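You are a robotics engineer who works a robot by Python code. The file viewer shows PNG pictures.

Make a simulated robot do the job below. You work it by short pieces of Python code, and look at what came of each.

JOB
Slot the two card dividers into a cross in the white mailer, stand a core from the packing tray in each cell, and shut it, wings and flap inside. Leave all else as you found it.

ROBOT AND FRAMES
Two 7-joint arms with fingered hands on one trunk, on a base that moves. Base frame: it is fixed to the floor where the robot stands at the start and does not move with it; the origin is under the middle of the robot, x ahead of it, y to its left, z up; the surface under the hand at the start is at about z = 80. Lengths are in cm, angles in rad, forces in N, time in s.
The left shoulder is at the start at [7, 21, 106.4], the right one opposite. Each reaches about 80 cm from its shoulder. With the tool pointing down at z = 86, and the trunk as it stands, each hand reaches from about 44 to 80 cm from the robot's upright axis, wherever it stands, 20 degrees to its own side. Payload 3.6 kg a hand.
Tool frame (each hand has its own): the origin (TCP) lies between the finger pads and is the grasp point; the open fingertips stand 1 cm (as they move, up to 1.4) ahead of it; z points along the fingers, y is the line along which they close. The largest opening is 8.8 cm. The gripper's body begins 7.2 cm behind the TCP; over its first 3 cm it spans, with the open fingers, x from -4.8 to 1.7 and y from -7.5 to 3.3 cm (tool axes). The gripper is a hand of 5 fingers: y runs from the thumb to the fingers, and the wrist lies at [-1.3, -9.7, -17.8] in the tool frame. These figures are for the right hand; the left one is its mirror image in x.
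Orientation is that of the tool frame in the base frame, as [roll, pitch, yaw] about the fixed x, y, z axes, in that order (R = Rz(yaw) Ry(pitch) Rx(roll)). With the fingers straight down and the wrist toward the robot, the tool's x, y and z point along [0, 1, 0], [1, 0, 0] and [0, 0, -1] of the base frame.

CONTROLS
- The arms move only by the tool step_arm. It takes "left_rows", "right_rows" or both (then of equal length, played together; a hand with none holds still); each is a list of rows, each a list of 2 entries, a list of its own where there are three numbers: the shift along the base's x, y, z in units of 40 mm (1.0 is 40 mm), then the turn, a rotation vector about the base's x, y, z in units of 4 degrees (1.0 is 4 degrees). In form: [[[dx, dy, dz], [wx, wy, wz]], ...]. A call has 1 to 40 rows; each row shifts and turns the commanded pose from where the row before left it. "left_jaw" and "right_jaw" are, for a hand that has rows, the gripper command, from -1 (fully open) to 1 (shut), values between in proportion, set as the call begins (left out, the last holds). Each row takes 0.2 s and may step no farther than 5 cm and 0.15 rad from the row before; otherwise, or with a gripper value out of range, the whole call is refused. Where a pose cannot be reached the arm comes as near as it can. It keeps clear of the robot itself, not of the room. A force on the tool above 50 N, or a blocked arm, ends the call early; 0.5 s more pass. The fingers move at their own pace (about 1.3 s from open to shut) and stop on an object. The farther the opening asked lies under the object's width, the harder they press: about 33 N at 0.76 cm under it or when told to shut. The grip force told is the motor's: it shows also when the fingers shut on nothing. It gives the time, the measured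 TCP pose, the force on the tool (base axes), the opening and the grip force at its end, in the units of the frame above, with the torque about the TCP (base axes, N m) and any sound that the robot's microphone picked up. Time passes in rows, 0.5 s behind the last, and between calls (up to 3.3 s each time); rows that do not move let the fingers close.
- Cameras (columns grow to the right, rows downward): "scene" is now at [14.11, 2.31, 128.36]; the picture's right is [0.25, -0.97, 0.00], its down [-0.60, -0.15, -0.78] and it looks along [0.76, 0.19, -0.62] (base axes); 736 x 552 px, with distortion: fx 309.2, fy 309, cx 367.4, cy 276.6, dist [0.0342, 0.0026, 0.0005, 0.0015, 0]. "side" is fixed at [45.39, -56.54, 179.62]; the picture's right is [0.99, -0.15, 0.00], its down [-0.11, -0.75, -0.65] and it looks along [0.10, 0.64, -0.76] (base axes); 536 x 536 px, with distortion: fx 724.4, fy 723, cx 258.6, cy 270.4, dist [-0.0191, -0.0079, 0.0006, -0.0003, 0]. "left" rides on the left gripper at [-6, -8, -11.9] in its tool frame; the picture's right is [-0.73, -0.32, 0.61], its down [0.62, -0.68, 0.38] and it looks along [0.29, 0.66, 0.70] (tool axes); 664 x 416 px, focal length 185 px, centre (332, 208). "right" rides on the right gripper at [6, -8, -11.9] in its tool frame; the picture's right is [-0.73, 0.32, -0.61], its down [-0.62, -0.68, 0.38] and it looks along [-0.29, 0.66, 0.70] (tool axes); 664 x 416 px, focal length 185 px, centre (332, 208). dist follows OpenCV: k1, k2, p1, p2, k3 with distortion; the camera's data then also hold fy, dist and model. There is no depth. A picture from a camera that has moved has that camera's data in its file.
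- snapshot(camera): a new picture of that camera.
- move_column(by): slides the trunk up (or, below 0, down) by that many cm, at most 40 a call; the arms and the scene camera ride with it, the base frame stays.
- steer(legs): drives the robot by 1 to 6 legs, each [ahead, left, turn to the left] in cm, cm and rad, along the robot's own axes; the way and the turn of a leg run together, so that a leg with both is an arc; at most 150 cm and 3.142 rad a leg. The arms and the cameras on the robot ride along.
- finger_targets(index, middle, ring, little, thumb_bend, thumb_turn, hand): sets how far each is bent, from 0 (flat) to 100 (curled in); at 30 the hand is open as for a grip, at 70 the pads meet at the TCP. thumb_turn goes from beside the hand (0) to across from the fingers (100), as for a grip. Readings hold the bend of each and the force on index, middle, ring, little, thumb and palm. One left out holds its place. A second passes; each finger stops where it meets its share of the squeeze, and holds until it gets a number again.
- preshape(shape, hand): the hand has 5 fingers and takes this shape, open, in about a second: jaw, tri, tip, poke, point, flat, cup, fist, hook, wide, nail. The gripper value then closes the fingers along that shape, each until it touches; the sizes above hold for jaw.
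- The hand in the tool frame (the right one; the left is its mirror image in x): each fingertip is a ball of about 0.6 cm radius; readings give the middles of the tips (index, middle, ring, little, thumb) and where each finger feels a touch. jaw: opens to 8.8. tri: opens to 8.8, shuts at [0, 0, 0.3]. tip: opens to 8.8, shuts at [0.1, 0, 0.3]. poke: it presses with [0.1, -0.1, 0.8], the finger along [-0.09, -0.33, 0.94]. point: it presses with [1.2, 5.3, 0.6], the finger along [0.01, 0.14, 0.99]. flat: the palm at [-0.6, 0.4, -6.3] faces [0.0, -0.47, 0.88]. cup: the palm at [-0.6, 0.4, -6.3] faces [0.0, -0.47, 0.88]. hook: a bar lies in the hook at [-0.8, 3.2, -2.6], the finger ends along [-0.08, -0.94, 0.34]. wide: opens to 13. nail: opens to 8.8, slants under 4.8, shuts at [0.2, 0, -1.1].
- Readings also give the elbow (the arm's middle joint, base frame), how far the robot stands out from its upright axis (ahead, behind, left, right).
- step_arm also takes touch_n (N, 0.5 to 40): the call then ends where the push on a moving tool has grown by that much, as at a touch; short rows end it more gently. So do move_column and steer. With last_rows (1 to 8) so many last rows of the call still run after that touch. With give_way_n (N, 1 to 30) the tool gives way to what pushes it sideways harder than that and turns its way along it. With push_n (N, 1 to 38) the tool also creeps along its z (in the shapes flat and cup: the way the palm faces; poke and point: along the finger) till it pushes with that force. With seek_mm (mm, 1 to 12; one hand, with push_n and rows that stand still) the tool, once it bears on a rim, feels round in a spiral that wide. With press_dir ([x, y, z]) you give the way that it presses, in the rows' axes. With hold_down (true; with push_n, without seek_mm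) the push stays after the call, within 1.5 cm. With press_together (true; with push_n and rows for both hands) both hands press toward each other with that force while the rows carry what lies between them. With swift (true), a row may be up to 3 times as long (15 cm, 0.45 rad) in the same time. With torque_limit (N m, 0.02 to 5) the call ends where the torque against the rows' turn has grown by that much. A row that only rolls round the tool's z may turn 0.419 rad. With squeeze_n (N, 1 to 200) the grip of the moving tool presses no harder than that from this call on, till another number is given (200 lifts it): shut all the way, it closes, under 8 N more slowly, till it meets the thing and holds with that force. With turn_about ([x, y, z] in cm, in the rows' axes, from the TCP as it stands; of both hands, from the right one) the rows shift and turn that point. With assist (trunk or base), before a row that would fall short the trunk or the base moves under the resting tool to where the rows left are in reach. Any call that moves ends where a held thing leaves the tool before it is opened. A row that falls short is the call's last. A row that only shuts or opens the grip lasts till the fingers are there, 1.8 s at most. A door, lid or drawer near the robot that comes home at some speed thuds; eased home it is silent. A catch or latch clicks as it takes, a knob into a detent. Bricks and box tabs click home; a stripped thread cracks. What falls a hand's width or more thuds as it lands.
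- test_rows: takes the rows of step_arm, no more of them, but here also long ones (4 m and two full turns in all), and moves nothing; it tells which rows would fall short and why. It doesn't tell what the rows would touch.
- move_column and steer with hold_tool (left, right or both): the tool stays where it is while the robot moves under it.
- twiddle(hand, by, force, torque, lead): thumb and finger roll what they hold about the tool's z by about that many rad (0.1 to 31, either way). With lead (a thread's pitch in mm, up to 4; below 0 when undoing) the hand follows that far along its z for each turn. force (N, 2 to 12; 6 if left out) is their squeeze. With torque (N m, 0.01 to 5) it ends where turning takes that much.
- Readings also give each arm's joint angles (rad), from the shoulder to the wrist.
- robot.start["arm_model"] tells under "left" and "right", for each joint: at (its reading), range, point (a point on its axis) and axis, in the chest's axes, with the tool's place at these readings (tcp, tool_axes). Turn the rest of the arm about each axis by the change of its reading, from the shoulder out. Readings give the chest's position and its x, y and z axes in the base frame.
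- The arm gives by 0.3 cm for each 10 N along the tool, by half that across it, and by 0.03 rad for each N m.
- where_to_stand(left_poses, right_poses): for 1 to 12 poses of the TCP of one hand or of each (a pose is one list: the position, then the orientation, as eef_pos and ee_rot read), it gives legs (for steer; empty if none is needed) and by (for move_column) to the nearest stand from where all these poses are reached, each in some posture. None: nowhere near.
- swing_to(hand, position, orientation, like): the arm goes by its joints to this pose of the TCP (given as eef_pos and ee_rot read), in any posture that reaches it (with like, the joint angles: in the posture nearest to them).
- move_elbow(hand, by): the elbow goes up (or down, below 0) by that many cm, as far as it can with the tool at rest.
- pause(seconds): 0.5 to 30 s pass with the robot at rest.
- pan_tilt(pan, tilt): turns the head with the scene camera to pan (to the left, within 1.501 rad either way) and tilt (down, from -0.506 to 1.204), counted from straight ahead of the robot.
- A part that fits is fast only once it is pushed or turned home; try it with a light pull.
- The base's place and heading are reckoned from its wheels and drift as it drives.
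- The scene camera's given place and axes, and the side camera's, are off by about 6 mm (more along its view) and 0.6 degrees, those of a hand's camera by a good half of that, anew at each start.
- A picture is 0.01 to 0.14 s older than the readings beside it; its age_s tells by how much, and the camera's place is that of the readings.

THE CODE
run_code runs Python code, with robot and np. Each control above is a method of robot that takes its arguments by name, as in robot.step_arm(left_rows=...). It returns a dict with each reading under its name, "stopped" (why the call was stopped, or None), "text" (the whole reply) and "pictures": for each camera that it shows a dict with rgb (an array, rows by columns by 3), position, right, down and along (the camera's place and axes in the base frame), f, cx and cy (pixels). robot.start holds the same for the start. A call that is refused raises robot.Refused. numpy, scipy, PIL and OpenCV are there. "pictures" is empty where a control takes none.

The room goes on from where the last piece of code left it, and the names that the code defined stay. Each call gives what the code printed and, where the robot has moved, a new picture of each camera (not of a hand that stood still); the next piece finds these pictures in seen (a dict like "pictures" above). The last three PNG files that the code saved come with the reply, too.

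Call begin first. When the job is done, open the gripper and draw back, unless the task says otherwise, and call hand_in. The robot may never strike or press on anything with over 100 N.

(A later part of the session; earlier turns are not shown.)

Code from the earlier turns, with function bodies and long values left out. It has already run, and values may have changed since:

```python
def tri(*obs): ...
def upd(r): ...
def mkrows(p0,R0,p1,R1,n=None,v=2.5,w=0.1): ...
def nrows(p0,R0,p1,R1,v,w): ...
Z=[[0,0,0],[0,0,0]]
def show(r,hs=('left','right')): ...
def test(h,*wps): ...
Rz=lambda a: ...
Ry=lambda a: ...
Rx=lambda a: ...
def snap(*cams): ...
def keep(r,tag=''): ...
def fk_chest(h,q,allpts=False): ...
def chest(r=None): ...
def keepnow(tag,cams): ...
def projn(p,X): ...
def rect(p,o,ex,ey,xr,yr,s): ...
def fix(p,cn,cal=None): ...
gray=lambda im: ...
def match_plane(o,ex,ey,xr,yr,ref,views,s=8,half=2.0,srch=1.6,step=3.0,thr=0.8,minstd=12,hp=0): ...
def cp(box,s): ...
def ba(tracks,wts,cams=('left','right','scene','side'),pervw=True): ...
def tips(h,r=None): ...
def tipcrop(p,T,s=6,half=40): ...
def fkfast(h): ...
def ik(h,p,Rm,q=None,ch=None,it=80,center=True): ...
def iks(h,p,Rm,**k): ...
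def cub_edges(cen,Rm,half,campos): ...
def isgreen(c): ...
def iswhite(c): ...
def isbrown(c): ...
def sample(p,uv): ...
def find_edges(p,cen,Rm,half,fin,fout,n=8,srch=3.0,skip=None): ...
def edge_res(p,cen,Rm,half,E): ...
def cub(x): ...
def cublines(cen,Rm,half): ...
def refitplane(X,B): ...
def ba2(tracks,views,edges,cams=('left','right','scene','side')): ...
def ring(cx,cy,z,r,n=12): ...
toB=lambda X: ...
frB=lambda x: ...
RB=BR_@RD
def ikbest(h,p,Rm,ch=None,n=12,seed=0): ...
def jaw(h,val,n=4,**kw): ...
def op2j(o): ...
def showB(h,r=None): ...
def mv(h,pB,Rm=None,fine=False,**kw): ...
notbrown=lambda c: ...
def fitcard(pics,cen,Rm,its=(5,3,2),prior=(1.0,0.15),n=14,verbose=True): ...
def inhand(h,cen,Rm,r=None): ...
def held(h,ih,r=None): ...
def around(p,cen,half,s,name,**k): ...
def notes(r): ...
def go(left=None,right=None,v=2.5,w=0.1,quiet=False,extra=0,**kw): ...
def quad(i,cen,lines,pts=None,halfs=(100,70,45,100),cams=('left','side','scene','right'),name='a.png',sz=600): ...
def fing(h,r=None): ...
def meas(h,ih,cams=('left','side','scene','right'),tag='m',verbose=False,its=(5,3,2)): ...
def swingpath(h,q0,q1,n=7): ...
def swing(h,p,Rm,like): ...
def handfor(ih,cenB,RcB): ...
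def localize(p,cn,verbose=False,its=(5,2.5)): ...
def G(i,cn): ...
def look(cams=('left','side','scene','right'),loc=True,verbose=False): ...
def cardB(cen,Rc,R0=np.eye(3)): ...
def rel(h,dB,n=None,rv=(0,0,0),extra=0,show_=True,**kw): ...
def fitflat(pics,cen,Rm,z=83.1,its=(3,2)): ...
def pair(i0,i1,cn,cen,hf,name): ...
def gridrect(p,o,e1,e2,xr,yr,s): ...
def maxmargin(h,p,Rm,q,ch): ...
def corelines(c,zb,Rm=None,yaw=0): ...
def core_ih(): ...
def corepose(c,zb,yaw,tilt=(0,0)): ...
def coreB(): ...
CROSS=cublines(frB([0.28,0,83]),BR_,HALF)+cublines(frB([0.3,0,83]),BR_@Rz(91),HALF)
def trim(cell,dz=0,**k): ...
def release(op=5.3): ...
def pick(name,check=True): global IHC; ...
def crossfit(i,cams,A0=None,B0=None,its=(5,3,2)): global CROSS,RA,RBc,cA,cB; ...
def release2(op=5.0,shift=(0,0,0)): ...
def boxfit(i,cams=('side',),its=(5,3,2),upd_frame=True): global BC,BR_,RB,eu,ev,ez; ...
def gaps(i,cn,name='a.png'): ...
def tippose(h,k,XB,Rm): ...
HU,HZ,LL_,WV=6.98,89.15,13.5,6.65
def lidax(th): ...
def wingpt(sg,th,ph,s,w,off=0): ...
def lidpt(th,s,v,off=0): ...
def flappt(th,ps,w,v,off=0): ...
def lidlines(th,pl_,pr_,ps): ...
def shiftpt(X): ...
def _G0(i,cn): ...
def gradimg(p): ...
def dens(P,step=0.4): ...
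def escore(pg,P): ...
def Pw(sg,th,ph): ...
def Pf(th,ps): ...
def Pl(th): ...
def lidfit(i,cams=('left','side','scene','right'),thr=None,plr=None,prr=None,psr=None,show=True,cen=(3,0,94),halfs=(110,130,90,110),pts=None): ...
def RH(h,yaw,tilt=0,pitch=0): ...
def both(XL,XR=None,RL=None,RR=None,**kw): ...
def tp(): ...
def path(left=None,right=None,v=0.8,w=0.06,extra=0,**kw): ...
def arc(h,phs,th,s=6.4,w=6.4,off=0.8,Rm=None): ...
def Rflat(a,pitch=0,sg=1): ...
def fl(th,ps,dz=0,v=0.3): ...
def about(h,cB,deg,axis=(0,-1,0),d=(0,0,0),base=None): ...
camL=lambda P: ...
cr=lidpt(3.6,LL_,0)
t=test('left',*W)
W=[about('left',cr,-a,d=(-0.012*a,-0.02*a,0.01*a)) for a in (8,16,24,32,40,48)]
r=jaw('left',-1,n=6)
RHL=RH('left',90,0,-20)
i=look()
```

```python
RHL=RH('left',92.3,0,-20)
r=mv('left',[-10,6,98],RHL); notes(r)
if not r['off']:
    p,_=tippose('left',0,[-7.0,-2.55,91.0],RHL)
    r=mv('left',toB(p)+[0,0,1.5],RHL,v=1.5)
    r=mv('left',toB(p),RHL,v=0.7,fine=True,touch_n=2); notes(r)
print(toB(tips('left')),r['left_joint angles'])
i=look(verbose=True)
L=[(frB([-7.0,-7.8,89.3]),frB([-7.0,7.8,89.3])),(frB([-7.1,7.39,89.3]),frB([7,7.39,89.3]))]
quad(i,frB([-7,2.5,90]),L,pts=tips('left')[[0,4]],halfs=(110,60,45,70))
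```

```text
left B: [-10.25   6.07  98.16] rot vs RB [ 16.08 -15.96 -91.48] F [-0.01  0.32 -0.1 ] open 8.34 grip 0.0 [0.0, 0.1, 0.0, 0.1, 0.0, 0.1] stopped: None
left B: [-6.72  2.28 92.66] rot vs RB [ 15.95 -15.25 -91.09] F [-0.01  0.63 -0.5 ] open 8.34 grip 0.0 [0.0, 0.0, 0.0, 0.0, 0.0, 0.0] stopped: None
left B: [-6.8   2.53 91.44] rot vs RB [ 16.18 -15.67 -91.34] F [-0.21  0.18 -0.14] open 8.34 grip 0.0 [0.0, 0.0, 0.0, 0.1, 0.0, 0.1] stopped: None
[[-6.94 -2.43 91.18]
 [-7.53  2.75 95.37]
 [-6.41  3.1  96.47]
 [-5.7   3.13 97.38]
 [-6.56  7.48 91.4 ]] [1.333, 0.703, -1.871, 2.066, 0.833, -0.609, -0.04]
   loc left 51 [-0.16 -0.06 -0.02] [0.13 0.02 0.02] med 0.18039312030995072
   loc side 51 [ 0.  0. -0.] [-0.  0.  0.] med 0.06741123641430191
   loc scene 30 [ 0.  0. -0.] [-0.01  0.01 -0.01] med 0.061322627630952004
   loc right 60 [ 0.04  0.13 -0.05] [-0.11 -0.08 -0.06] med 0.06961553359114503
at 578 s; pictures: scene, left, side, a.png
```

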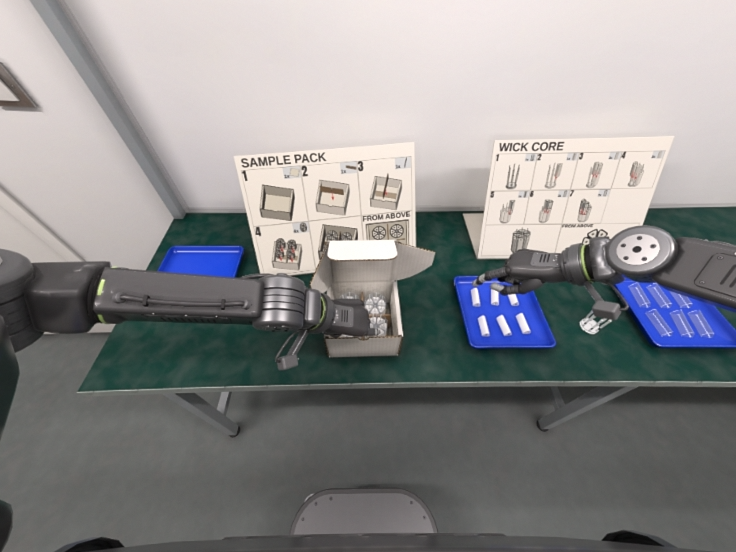

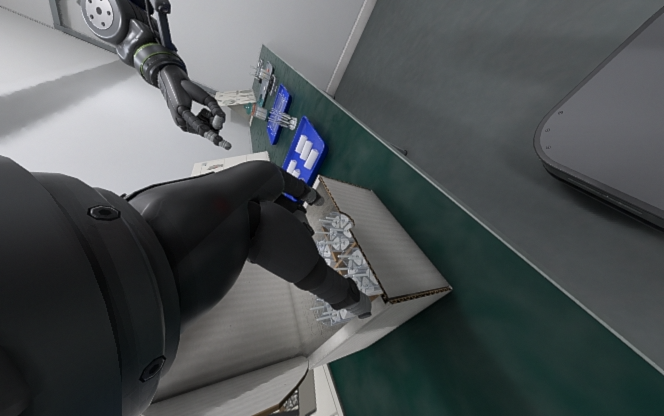

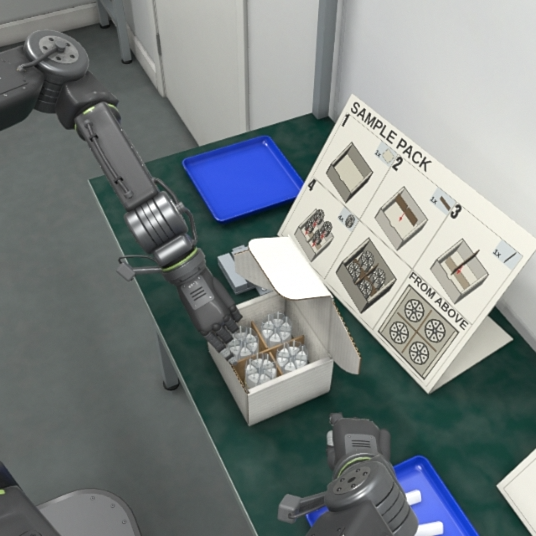

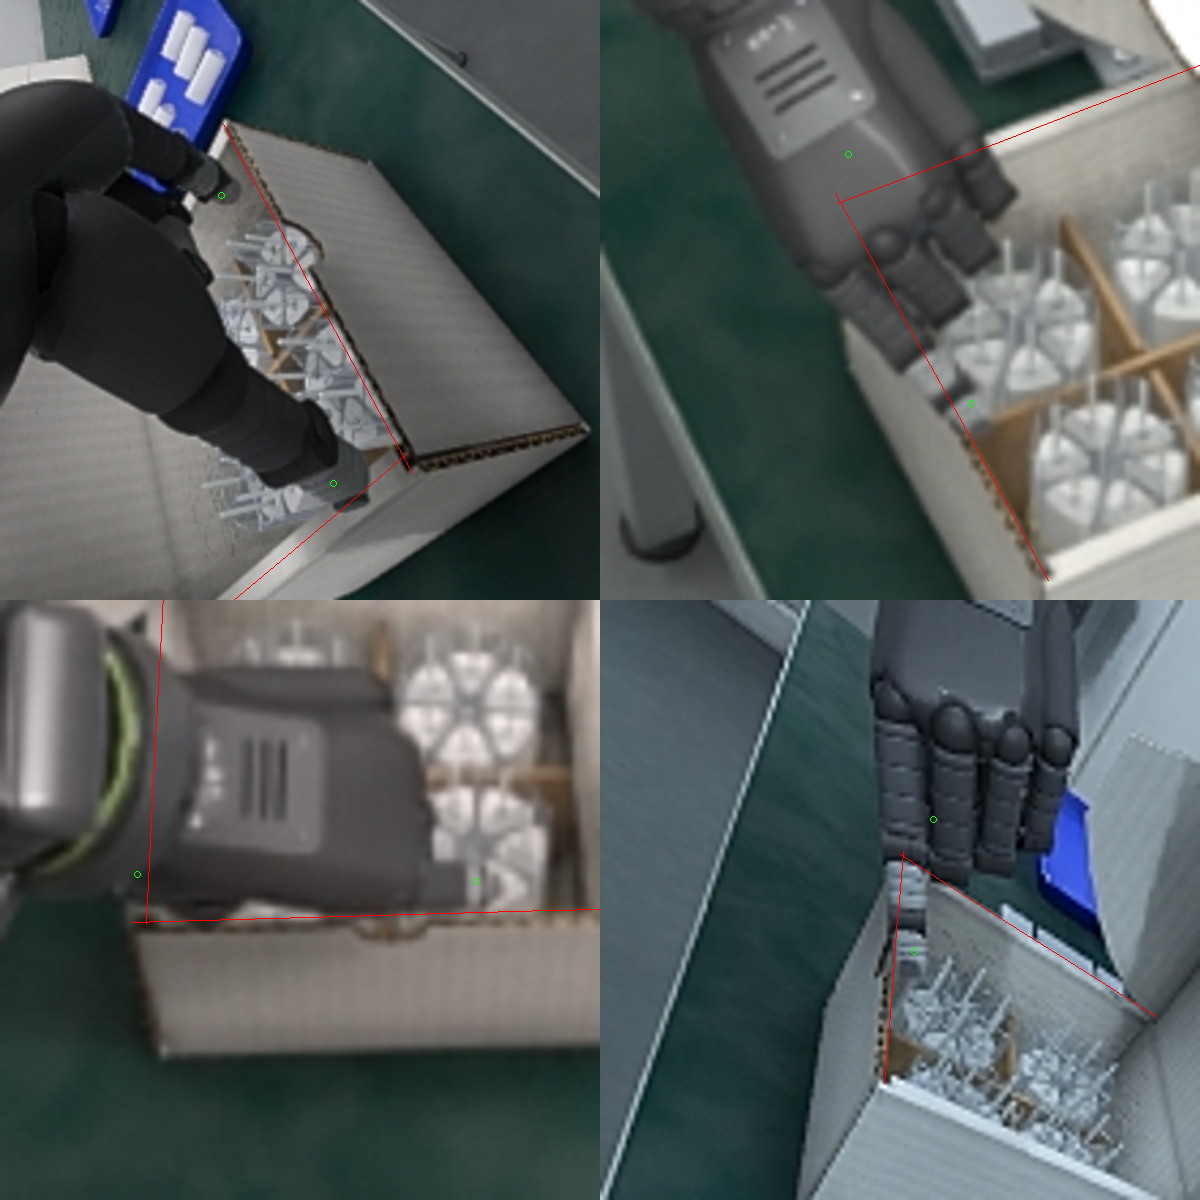

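```python
r=rel('left',[-0.14,-0.08,-0.6],n=3,extra=2,touch_n=2)
r=rel('left',[0,0,-1.3],n=9,touch_n=2.0)
print(toB(tips('left'))[[0,4]])
r=upd(robot.step_arm(left_rows=[Z]*8,push_n=9,hold_down=True,press_dir=[0,0,-1])); showB('left')
r=upd(robot.pause(seconds=1.5)); tp(); notes(r); print(toB(tips('left'))[[0,4]])
i=look()
quad(i,frB([-7,2.5,90]),[],pts=tips('left')[[0,4]],halfs=(110,60,45,70)); boxfit(i,upd_frame=False)
```

```text
left B: [-7.06  2.41 90.66] rot vs RB [ 16.19 -15.66 -91.29] F [ 0.23 -0.2  -0.26] open 8.34 grip 0.1 [0.0, 0.0, 0.1, 0.0, 0.0, 0.1] stopped: None
left B: [-6.93  2.46 90.01] rot vs RB [ 16.28 -15.57 -91.27] F [ 0.62 -0.71  1.5 ] open 7.75 grip 0.0 [0.2, 0.0, 0.1, 0.0, 0.7, 0.1] stopped: stopped in row 7 (left hand): the force on the tool changed by as much as was asked; the commanded pose now lies on the row's line, as far along as the tool got
    ["stopped in row 7 (left hand): the force on the tool changed by as much as was asked; the commanded pose now lies on the row's line, as far along as the tool got"]
[[-7.12 -2.44 89.75]
 [-6.7   7.42 89.98]]
left B: [-6.88  2.53 89.99] rot vs RB [ 16.1  -16.19 -91.27] F [0.23 0.43 7.4 ] open 7.31 grip 0.1 [8.1, 0.0, 0.1, 0.0, 3.2, 0.0] stopped: None
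   left tip [-7.04 -2.12 89.77] F [-0.2  -1.15  9.99] [7.0, 0.0, 0.0, 0.1, 2.4, 0.0] m 0.47
   right tip [ -1.44 -21.14  98.65] F [ 0.07 -0.09  0.1 ] [0.1, 0.0, 0.0, 0.0, 0.1, 0.0] m 0.58
[[-7.04 -2.12 89.77]
 [-6.91  7.06 89.96]]
  box n [54] med 0.04 moved (B0 axes) [0.13 0.22] yaw 0.79
at 587 s; pictures: scene, left, side, a.png
```

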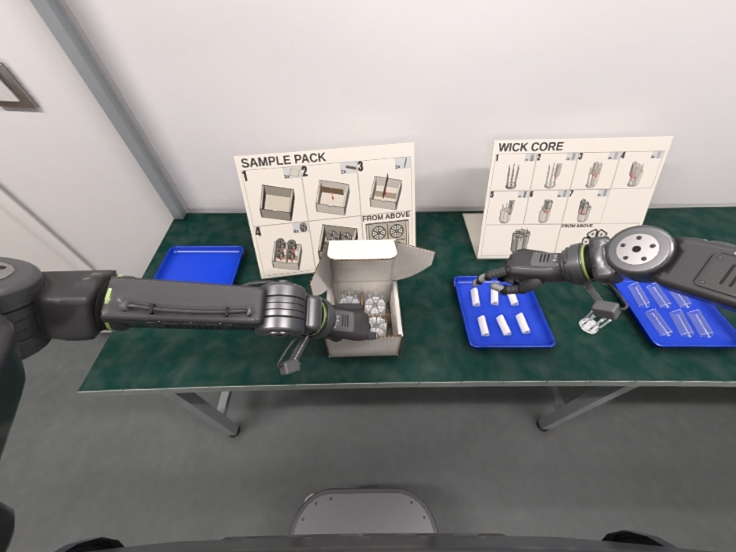

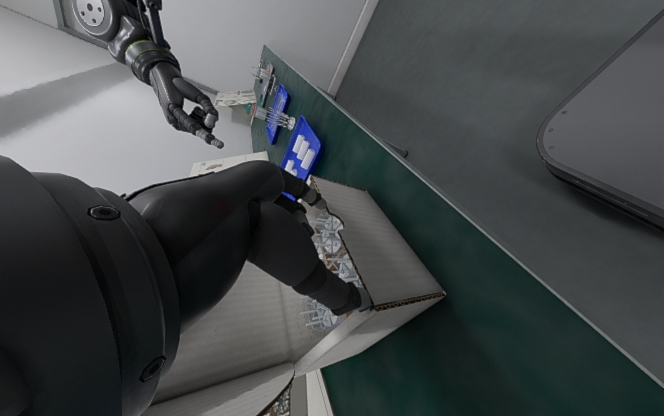

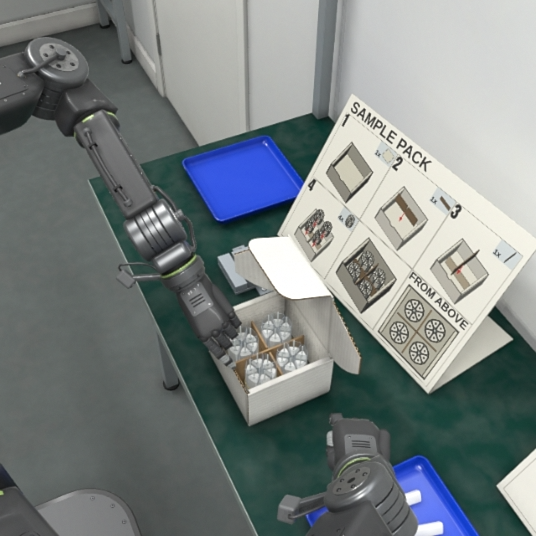

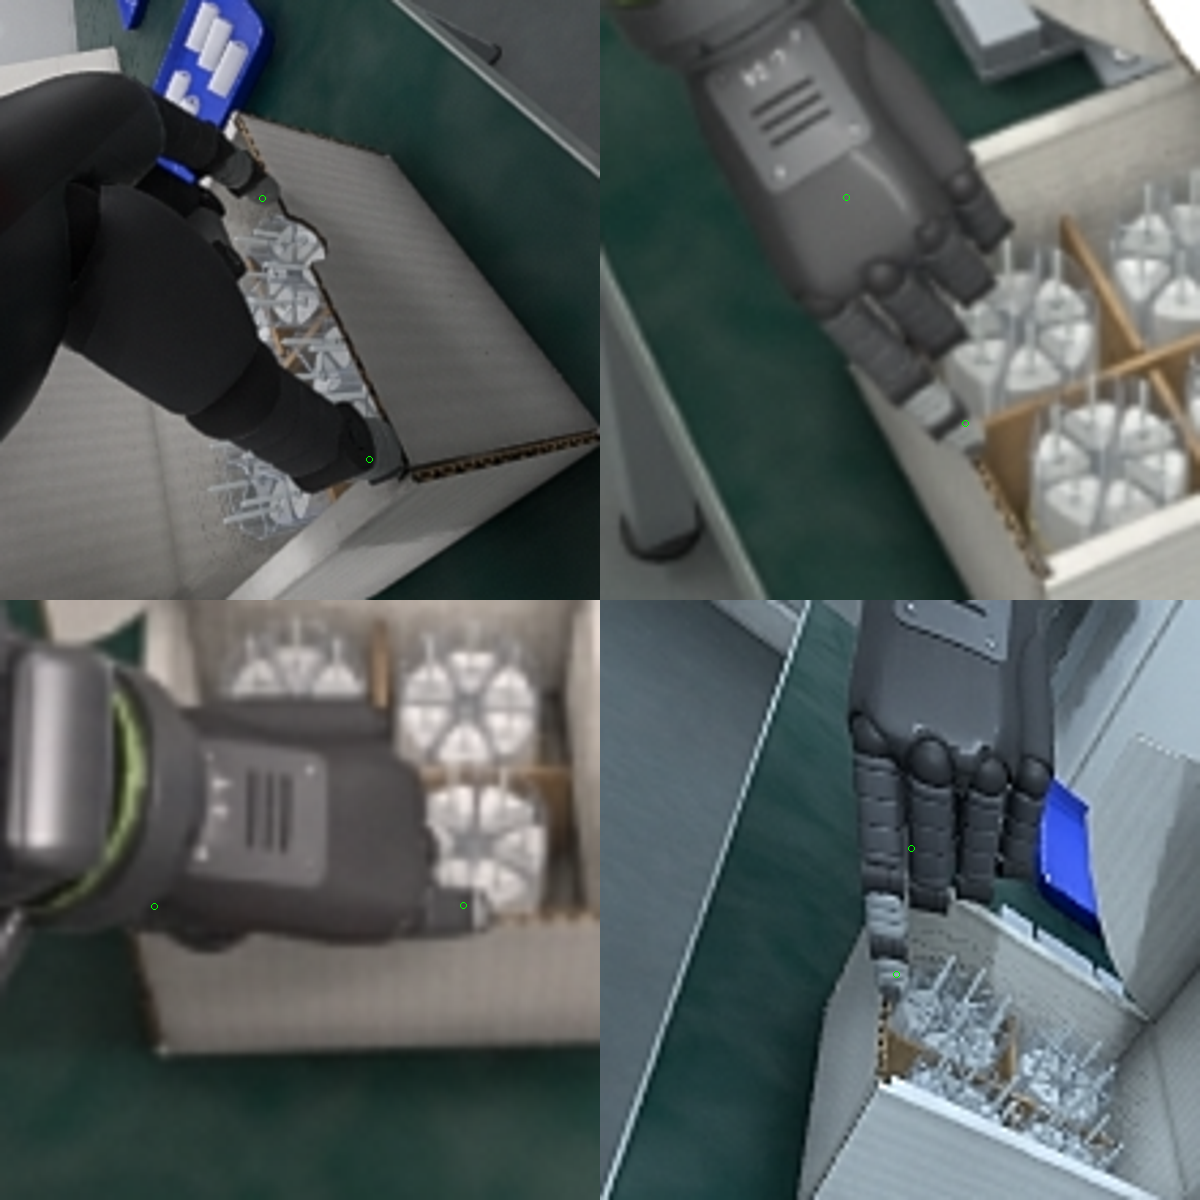

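```python
RR=RH('right',75,25)
W=[tippose('right',0,X,RR) for X in ([4,-20.5,98],[9.5,-19,96.5])]
r=path(right=W,v=1.5,w=0.1)
if not r['off']: r=path(right=[tippose('right',0,[9.3,-13.3,95.6],RR)],v=1.0,extra=2,touch_n=3)
if not r['off']: r=path(right=arc('right',[0,10,20,30,40],[2,6,8,8,8],Rm=RR),v=0.5,extra=6,touch_n=5)
i=look(); lidfit(i,thr=(-6,30),plr=(55,80),prr=(10,70),psr=(50,80),pts=[tips('right')[0]]); boxfit(i,upd_frame=False)
```

```text
left tip [-7.04 -2.14 89.78] F [-0.61 -0.96  9.6 ] [7.4, 0.1, 0.0, 0.0, 1.8, 0.0] m 0.47
   right tip [  9.62 -19.01  96.46] F [ 0.48 -0.15  0.  ] [0.0, 0.1, 0.0, 0.0, 0.0, 0.0] m 0.29
   left tip [-7.04 -2.14 89.78] F [-0.45 -2.    9.04] [7.4, 0.0, 0.0, 0.0, 1.8, 0.0] m 0.47
   right tip [  9.18 -13.24  95.39] F [-0.16  0.33 -0.2 ] [0.0, 0.0, 0.0, 0.1, 0.1, 0.0] m 0.42
   left tip [-7.07 -2.02 89.61] F [-2.07 -2.29  8.68] [6.5, 0.0, 0.1, 0.0, 2.0, 0.0] m 0.47
   right tip [  2.8  -12.09  95.34] F [ 1.56 -1.26 -0.31] [1.8, 0.0, 0.0, 0.1, 0.0, 0.0] m 0.44
  lid th 10.1 wingL 66.7 wingR 37.3 flap 66.3
  box n [41] med 0.05 moved (B0 axes) [0.13 0.24] yaw 0.67
at 602 s; pictures: scene, right, side, a.png
```

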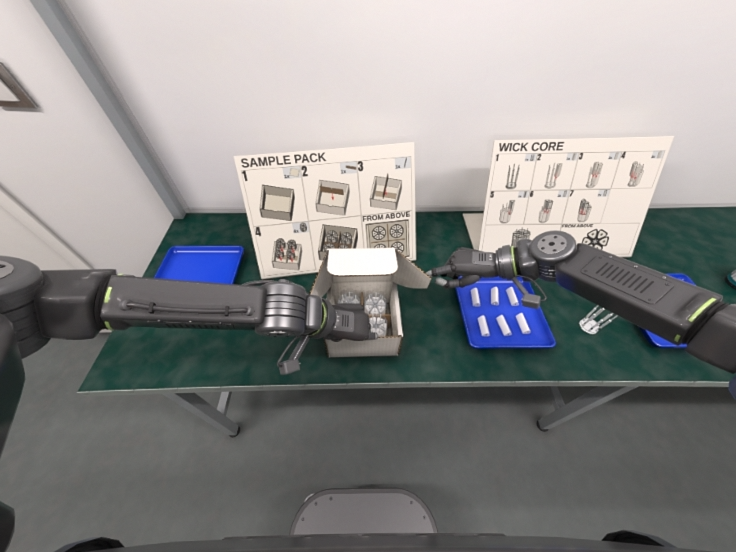

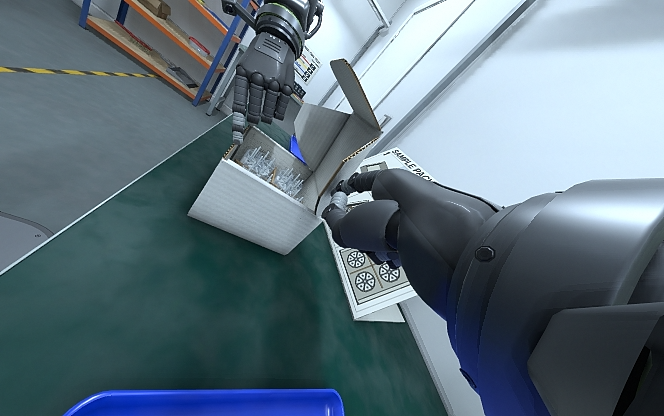

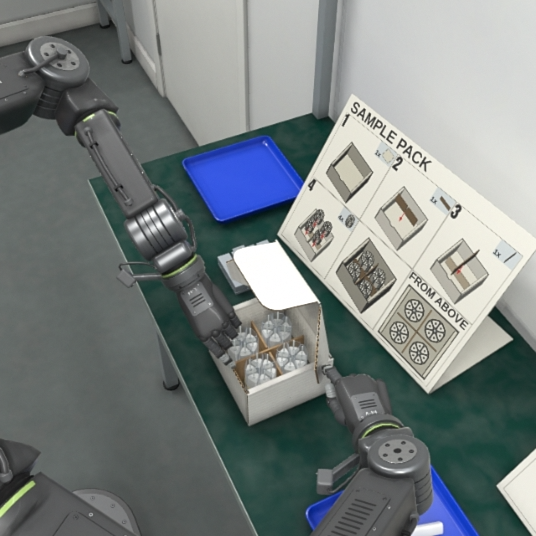

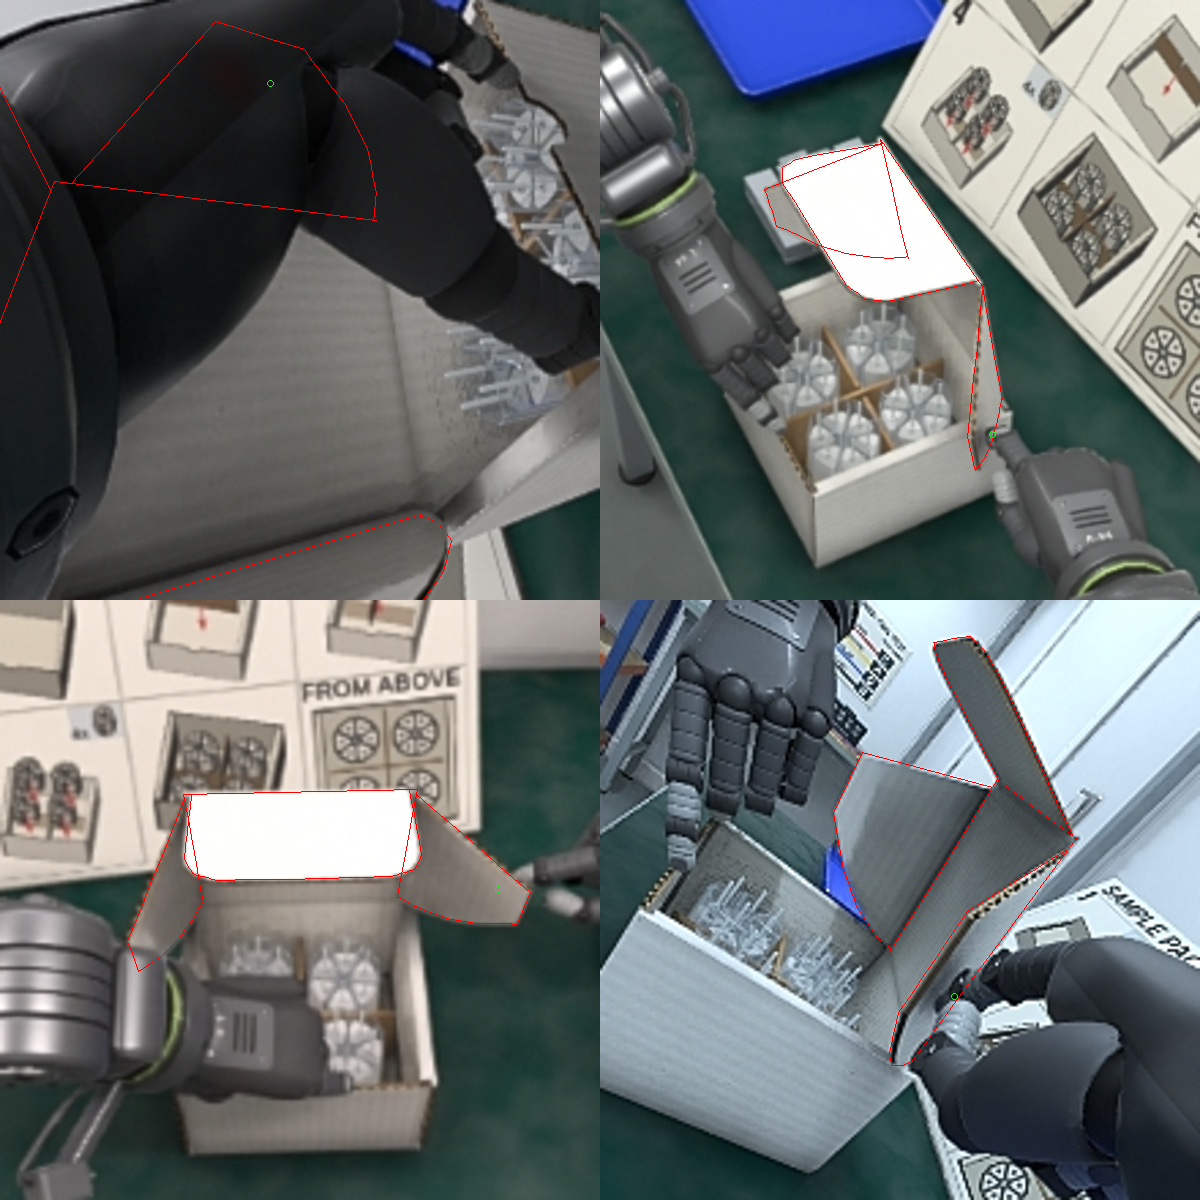

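```python
r=path(right=arc('right',[48,56,64,72,80,88,95],[8,8,7,6,5,4,3],Rm=RR),v=0.45,extra=8,touch_n=5)
i=look(); lidfit(i,cams=('side','scene','right'),thr=(-6,20),plr=(55,80),prr=(70,120),psr=(50,80),show=False)
r=path(right=arc('right',[85,75,65,55],3,Rm=RR),v=0.6,extra=6)
i=look(); lidfit(i,cams=('side','scene','right'),thr=(-6,20),plr=(55,80),prr=(40,100),psr=(50,80),pts=[tips('right')[0]]); boxfit(i,upd_frame=False)
```

```text
left tip [-6.9  -1.89 89.55] F [-0.38 -1.85  8.  ] [7.0, 0.0, 0.1, 0.0, 1.2, 0.1] m 0.47
   right tip [ 0.27 -6.89 95.12] F [-0.02 -1.    0.46] [1.0, 0.1, 0.0, 0.0, 0.1, 0.0] m 0.54
  lid th 4.2 wingL 67.0 wingR 99.0 flap 64.5
   left tip [-7.05 -2.09 89.82] F [-0.29 -2.02  8.64] [7.2, 0.0, 0.0, 0.1, 1.1, 0.0] m 0.47
   right tip [  1.94 -10.64  95.34] F [ 0.21  0.04 -0.16] [0.0, 0.1, 0.0, 0.0, 0.0, 0.1] m 0.48
  lid th 1.0 wingL 65.8 wingR 68.0 flap 65.6
  box n [42] med 0.05 moved (B0 axes) [0.13 0.26] yaw 0.55
at 617 s; pictures: scene, right, side, a.png
```

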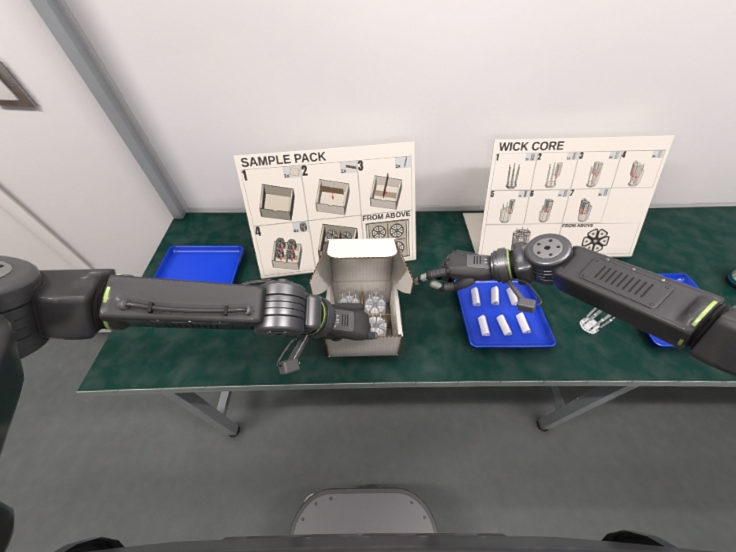

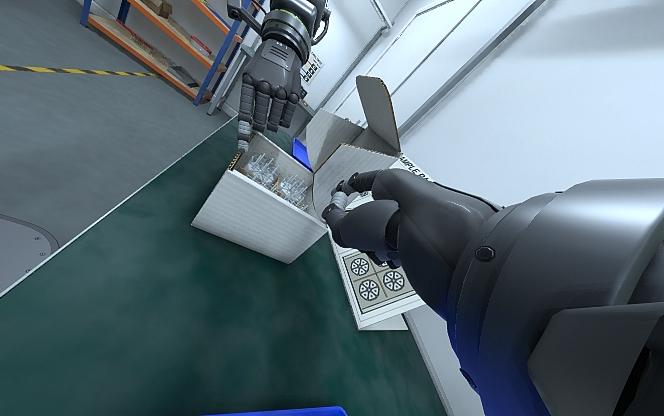

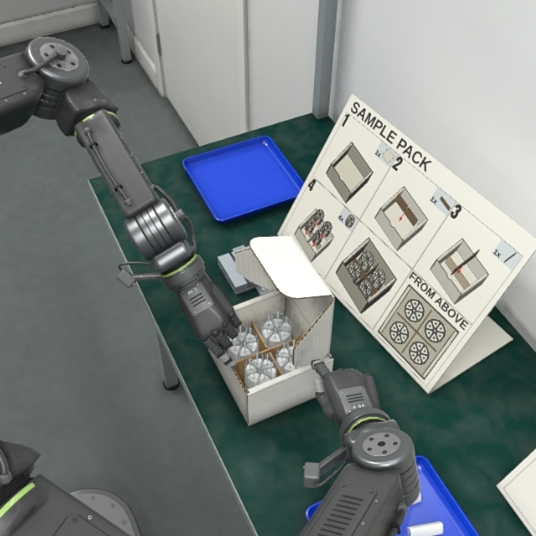

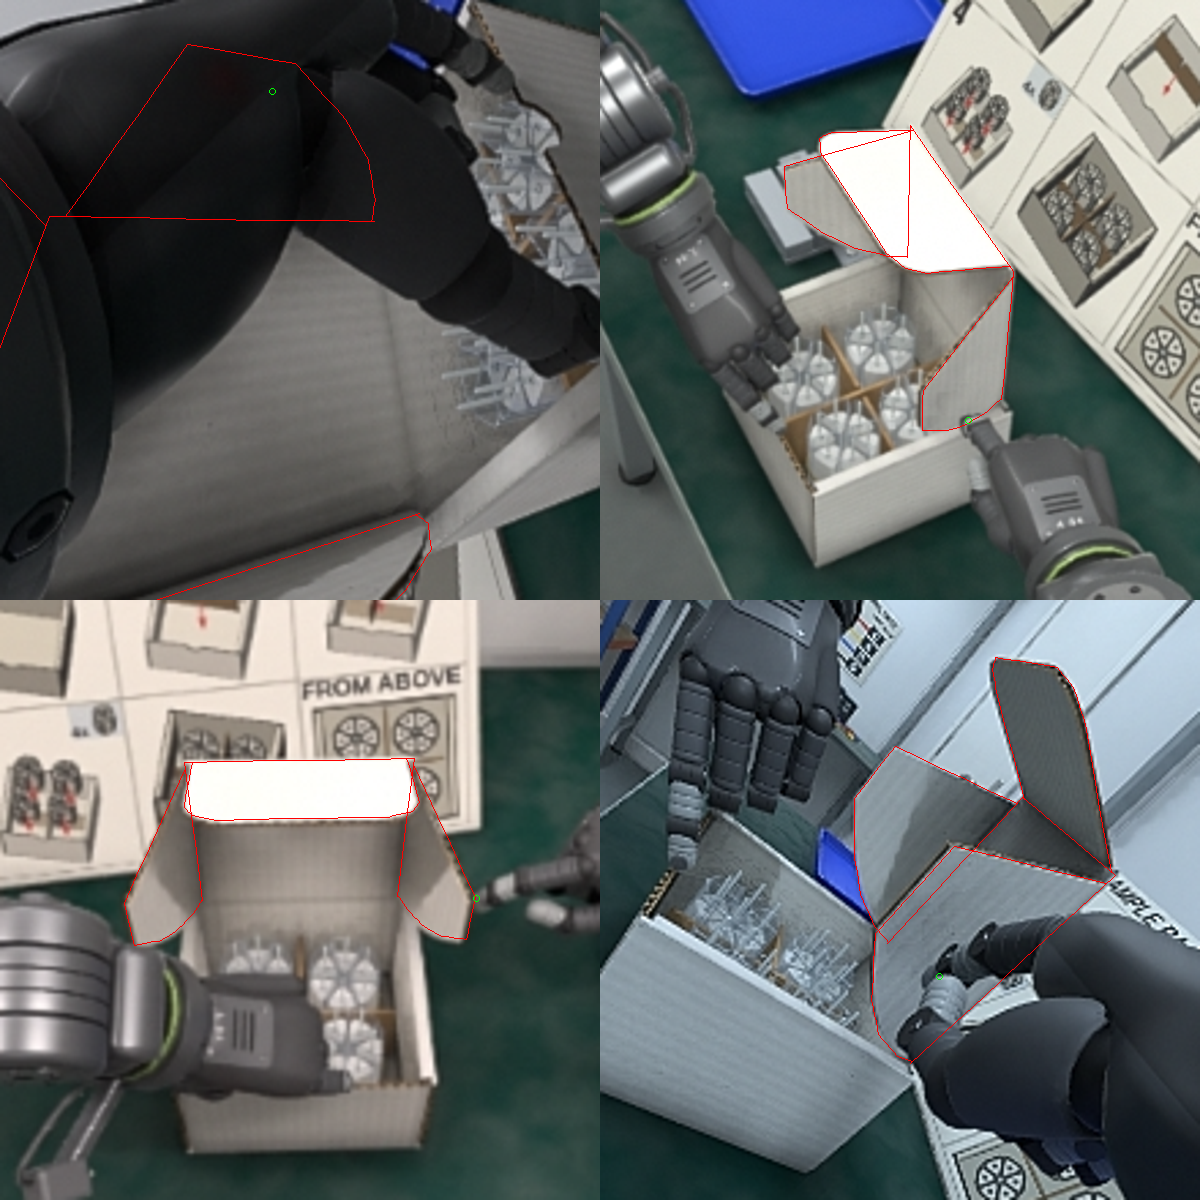

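```python
r=rel('left',[0,0,2.0],n=5)
r=mv('left',[-8,13,96],RHL); notes(r)
r=mv('left',[-5,22,98],RH('left',75,20)); notes(r)
r=upd(robot.preshape(shape='point',hand='left'))
r=upd(robot.pause(seconds=1))
i=look(loc=False); boxfit(i)
i=look(); iPreClose=i
lidfit(i,thr=(-6,20),plr=(55,80),prr=(55,80),psr=(50,80),show=False)
print(CROSS)
Lg=[(frB([-6.85,sg*6.95,85.75]),frB([6.83,sg*6.95,85.75])) for sg in(1,-1)]+[(frB([u_,-6.95,85.75]),frB([u_,6.95,85.75])) for u_ in(-6.85,6.83)]
Lg+=[(frB([0.2,-6.35,85.75]),frB([0.2,6.35,85.75])),(frB([-6.15,0,85.75]),frB([6.55,0,85.75]))]
quad(i,frB([0,0,86]),Lg,halfs=(70,60,50,70),sz=700)
```

```text
left B: [-6.85  2.51 91.82] rot vs RB [ 16.22 -15.54 -91.39] F [ 0.63  0.33 -0.1 ] open 8.79 grip 0.0 [0.0, 0.0, 0.0, 0.0, 0.1, 0.0] stopped: None
left B: [-8.17 12.83 95.82] rot vs RB [ 16.35 -15.86 -91.37] F [ 0.23 -0.6   0.6 ] open 8.79 grip 0.0 [0.0, 0.0, 0.0, 0.0, 0.0, 0.1] stopped: None
  ! left off by 0.47 cm 0.010 rad [ 1.36  1.32 -1.78  1.89  2.48 -0.64 -1.42]
left B: [-4.85 22.44 98.06] rot vs RB [-13.51 -16.62 -74.39] F [ 1.23  0.25 -0.4 ] open 8.80 grip 0.0 [0.1, 0.0, 0.0, 0.0, 0.0, 0.0] stopped: None
  box n [62] med 0.06 moved (B0 axes) [0.13 0.26] yaw 0.58
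  lid th 1.0 wingL 66.1 wingR 68.0 flap 65.3
[(array([57.55,  1.02, 80.2 ]), array([57.84,  1.1 , 80.2 ])), (array([57.55,  1.02, 85.8 ]), array([57.84,  1.1 , 85.8 ])), (array([54.24, 13.23, 80.2 ]), array([54.53, 13.31, 80.2 ])), (array([54.24, 13.23, 85.8 ]), array([54.53, 13.31, 85.8 ])), (array([57.55,  1.02, 80.2 ]), array([54.24, 13.23, 80.2 ])), (array([57.84,  1.1 , 80.2 ]), array([54.53, 13.31, 80.2 ])), (array([57.55,  1.02, 85.8 ]), array([54.24, 13.23, 85.8 ])), (array([57.84,  1.1 , 85.8 ]), array([54.53, 13.31, 85.8 ])), (array([57.55,  1.02, 80.2 ]), array([57.55,  1.02, 85.8 ])), (array([54.24, 13.23, 80.2 ]), array([54.24, 13.23, 85.8 ])), (array([57.84,  1.1 , 80.2 ]), array([57.84,  1.1 , 85.8 ])), (array([54.53, 13.31, 80.2 ]), array([54.53, 13.31, 85.8 ])), (array([62.64,  9.22, 80.2 ]), array([62.55,  9.5 , 80.2 ])), (array([62.64,  9.22, 85.8 ]), array([62.55,  9.5 , 85.8 ])), (array([50.58,  5.4 , 80.2 ]), array([50.49,  5.69, 80.2 ])), (array([50.58,  5.4 , 85.8 ]), array([50.49,  5.69, 85.8 ])), (array([62.64,  9.22, 80.2 ]), array([50.58,  5.4 , 80.2 ])), (array([62.55,  9.5 , 80.2 ]), array([50.49,  5.69, 80.2 ])), (array([62.64,  9.22, 85.8 ]), array([50.58,  5.4 , 85.8 ])), (array([62.55,  9.5 , 85.8 ]), array([50.49,  5.69, 85.8 ])), (array([62.64,  9.22, 80.2 ]), array([62.64,  9.22, 85.8 ])), (array([50.58,  5.4 , 80.2 ]), array([50.58,  5.4 , 85.8 ])), (array([62.55,  9.5 , 80.2 ]), array([62.55,  9.5 , 85.8 ])), (array([50.49,  5.69, 80.2 ]), array([50.49,  5.69, 85.8 ]))]
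at 627 s; pictures: scene, left, side, a.png
```

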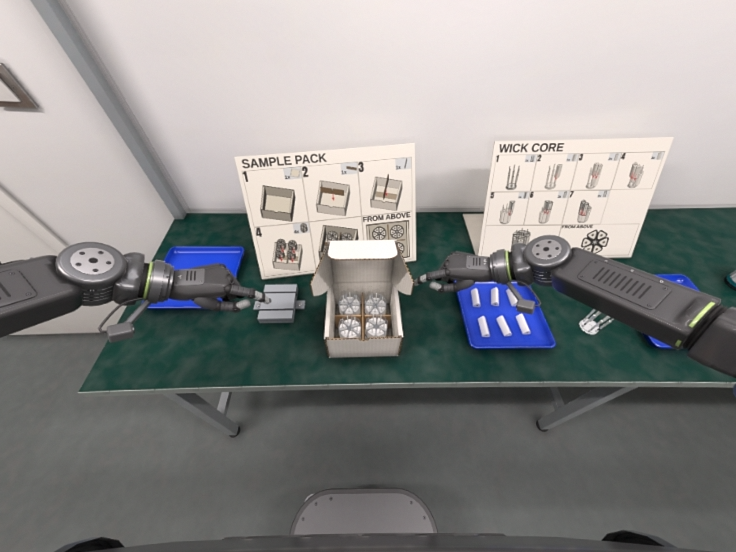

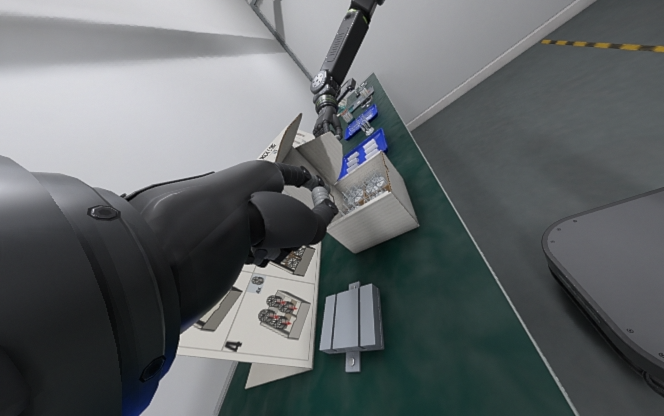

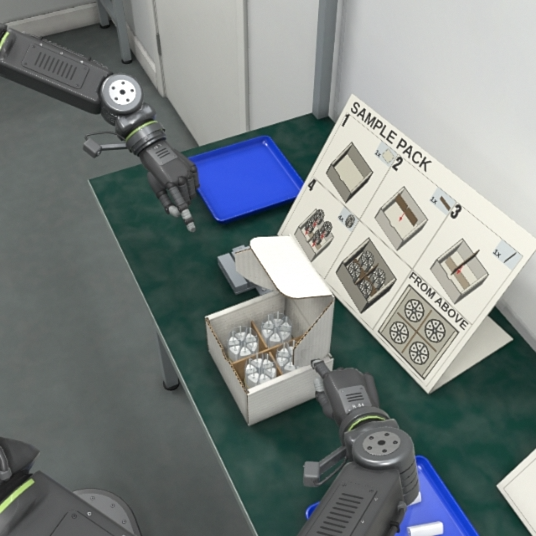

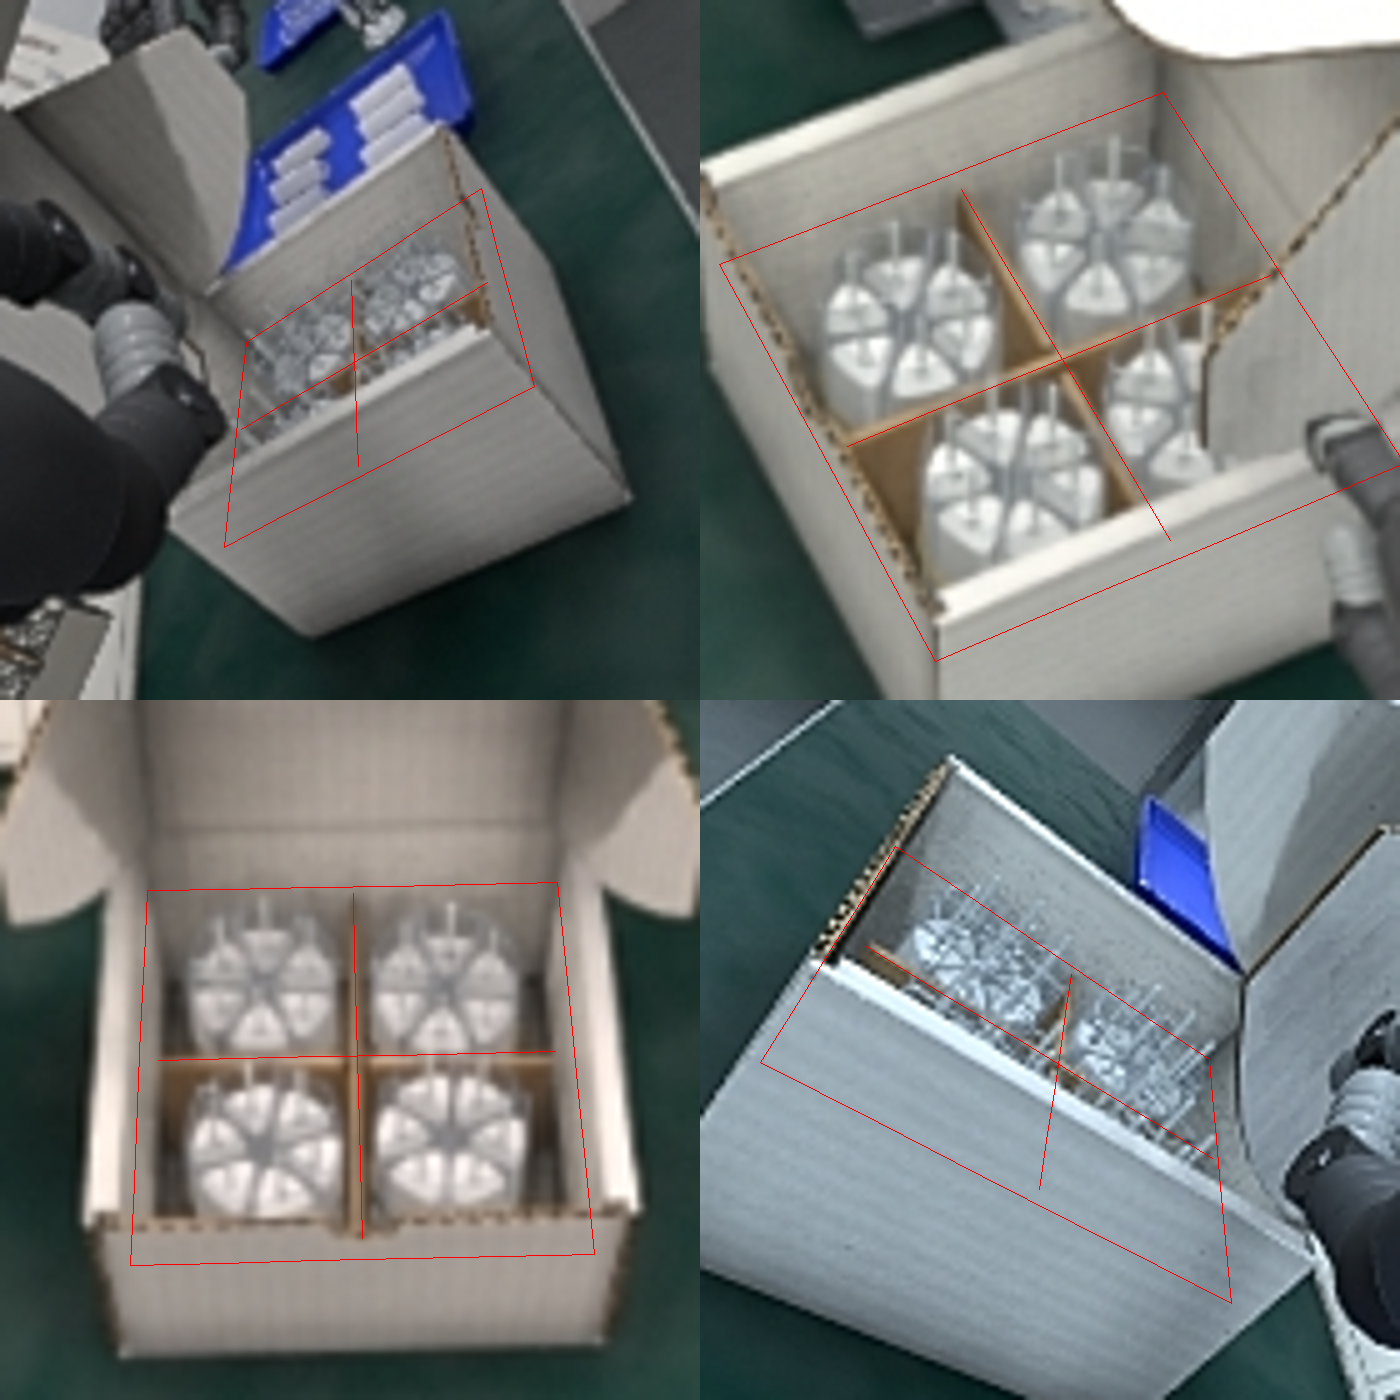

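```python
RL=RH('left',75,25); RR=RH('right',75,25)
def wp(th,ph,s=10.0,w=3.4,off=1.05,dv=(0,0)):
    return [tippose(h,0,wingpt(sg,th,ph,s,w,off)+[0,d_,0],Rm) for h,sg,Rm,d_ in(('left',1,RL,dv[0]),('right',-1,RR,dv[1]))]
def path2(Ws,**kw): return path(left=[w_[0] for w_ in Ws],right=[w_[1] for w_ in Ws],**kw)
r=both([3.9,12.5,99.1],RL=RL,RR=RR,v=1.5)
if not r['off']:
    r=path2([wp(1,55),wp(1,66),wp(1,78),wp(1,91)],v=0.4,extra=8,touch_n=5)
i=look(); lidfit(i,thr=(-6,20),plr=(70,110),prr=(70,110),psr=(50,80),pts=[tips('left')[0],tips('right')[0]],halfs=(110,110,70,110)); boxfit(i,upd_frame=False)
```

```text
left tip [ 3.68 12.32 99.14] F [-0.29  0.4  -0.3 ] [0.0, 0.1, 0.0, 0.1, 0.1, 0.1] m 0.33
   right tip [  3.75 -12.63  99.13] F [ 0.19 -0.06  0.5 ] [0.0, 0.0, 0.0, 0.1, 0.0, 0.0] m 0.48
   left tip [ 3.47  7.92 99.18] F [ 0.14  1.1  -0.58] [1.0, 0.0, 0.0, 0.1, 0.1, 0.0] m 0.40
   right tip [ 3.54 -7.5  99.12] F [ 0.2  -1.21 -0.38] [1.5, 0.0, 0.1, 0.0, 0.0, 0.0] m 0.55
  lid th 1.5 wingL 87.2 wingR 87.2 flap 66.8
  box n [65] med 0.06 moved (B0 axes) [0.11 0.25] yaw 0.43
at 635 s; pictures: scene, right, left, side, a.png
```

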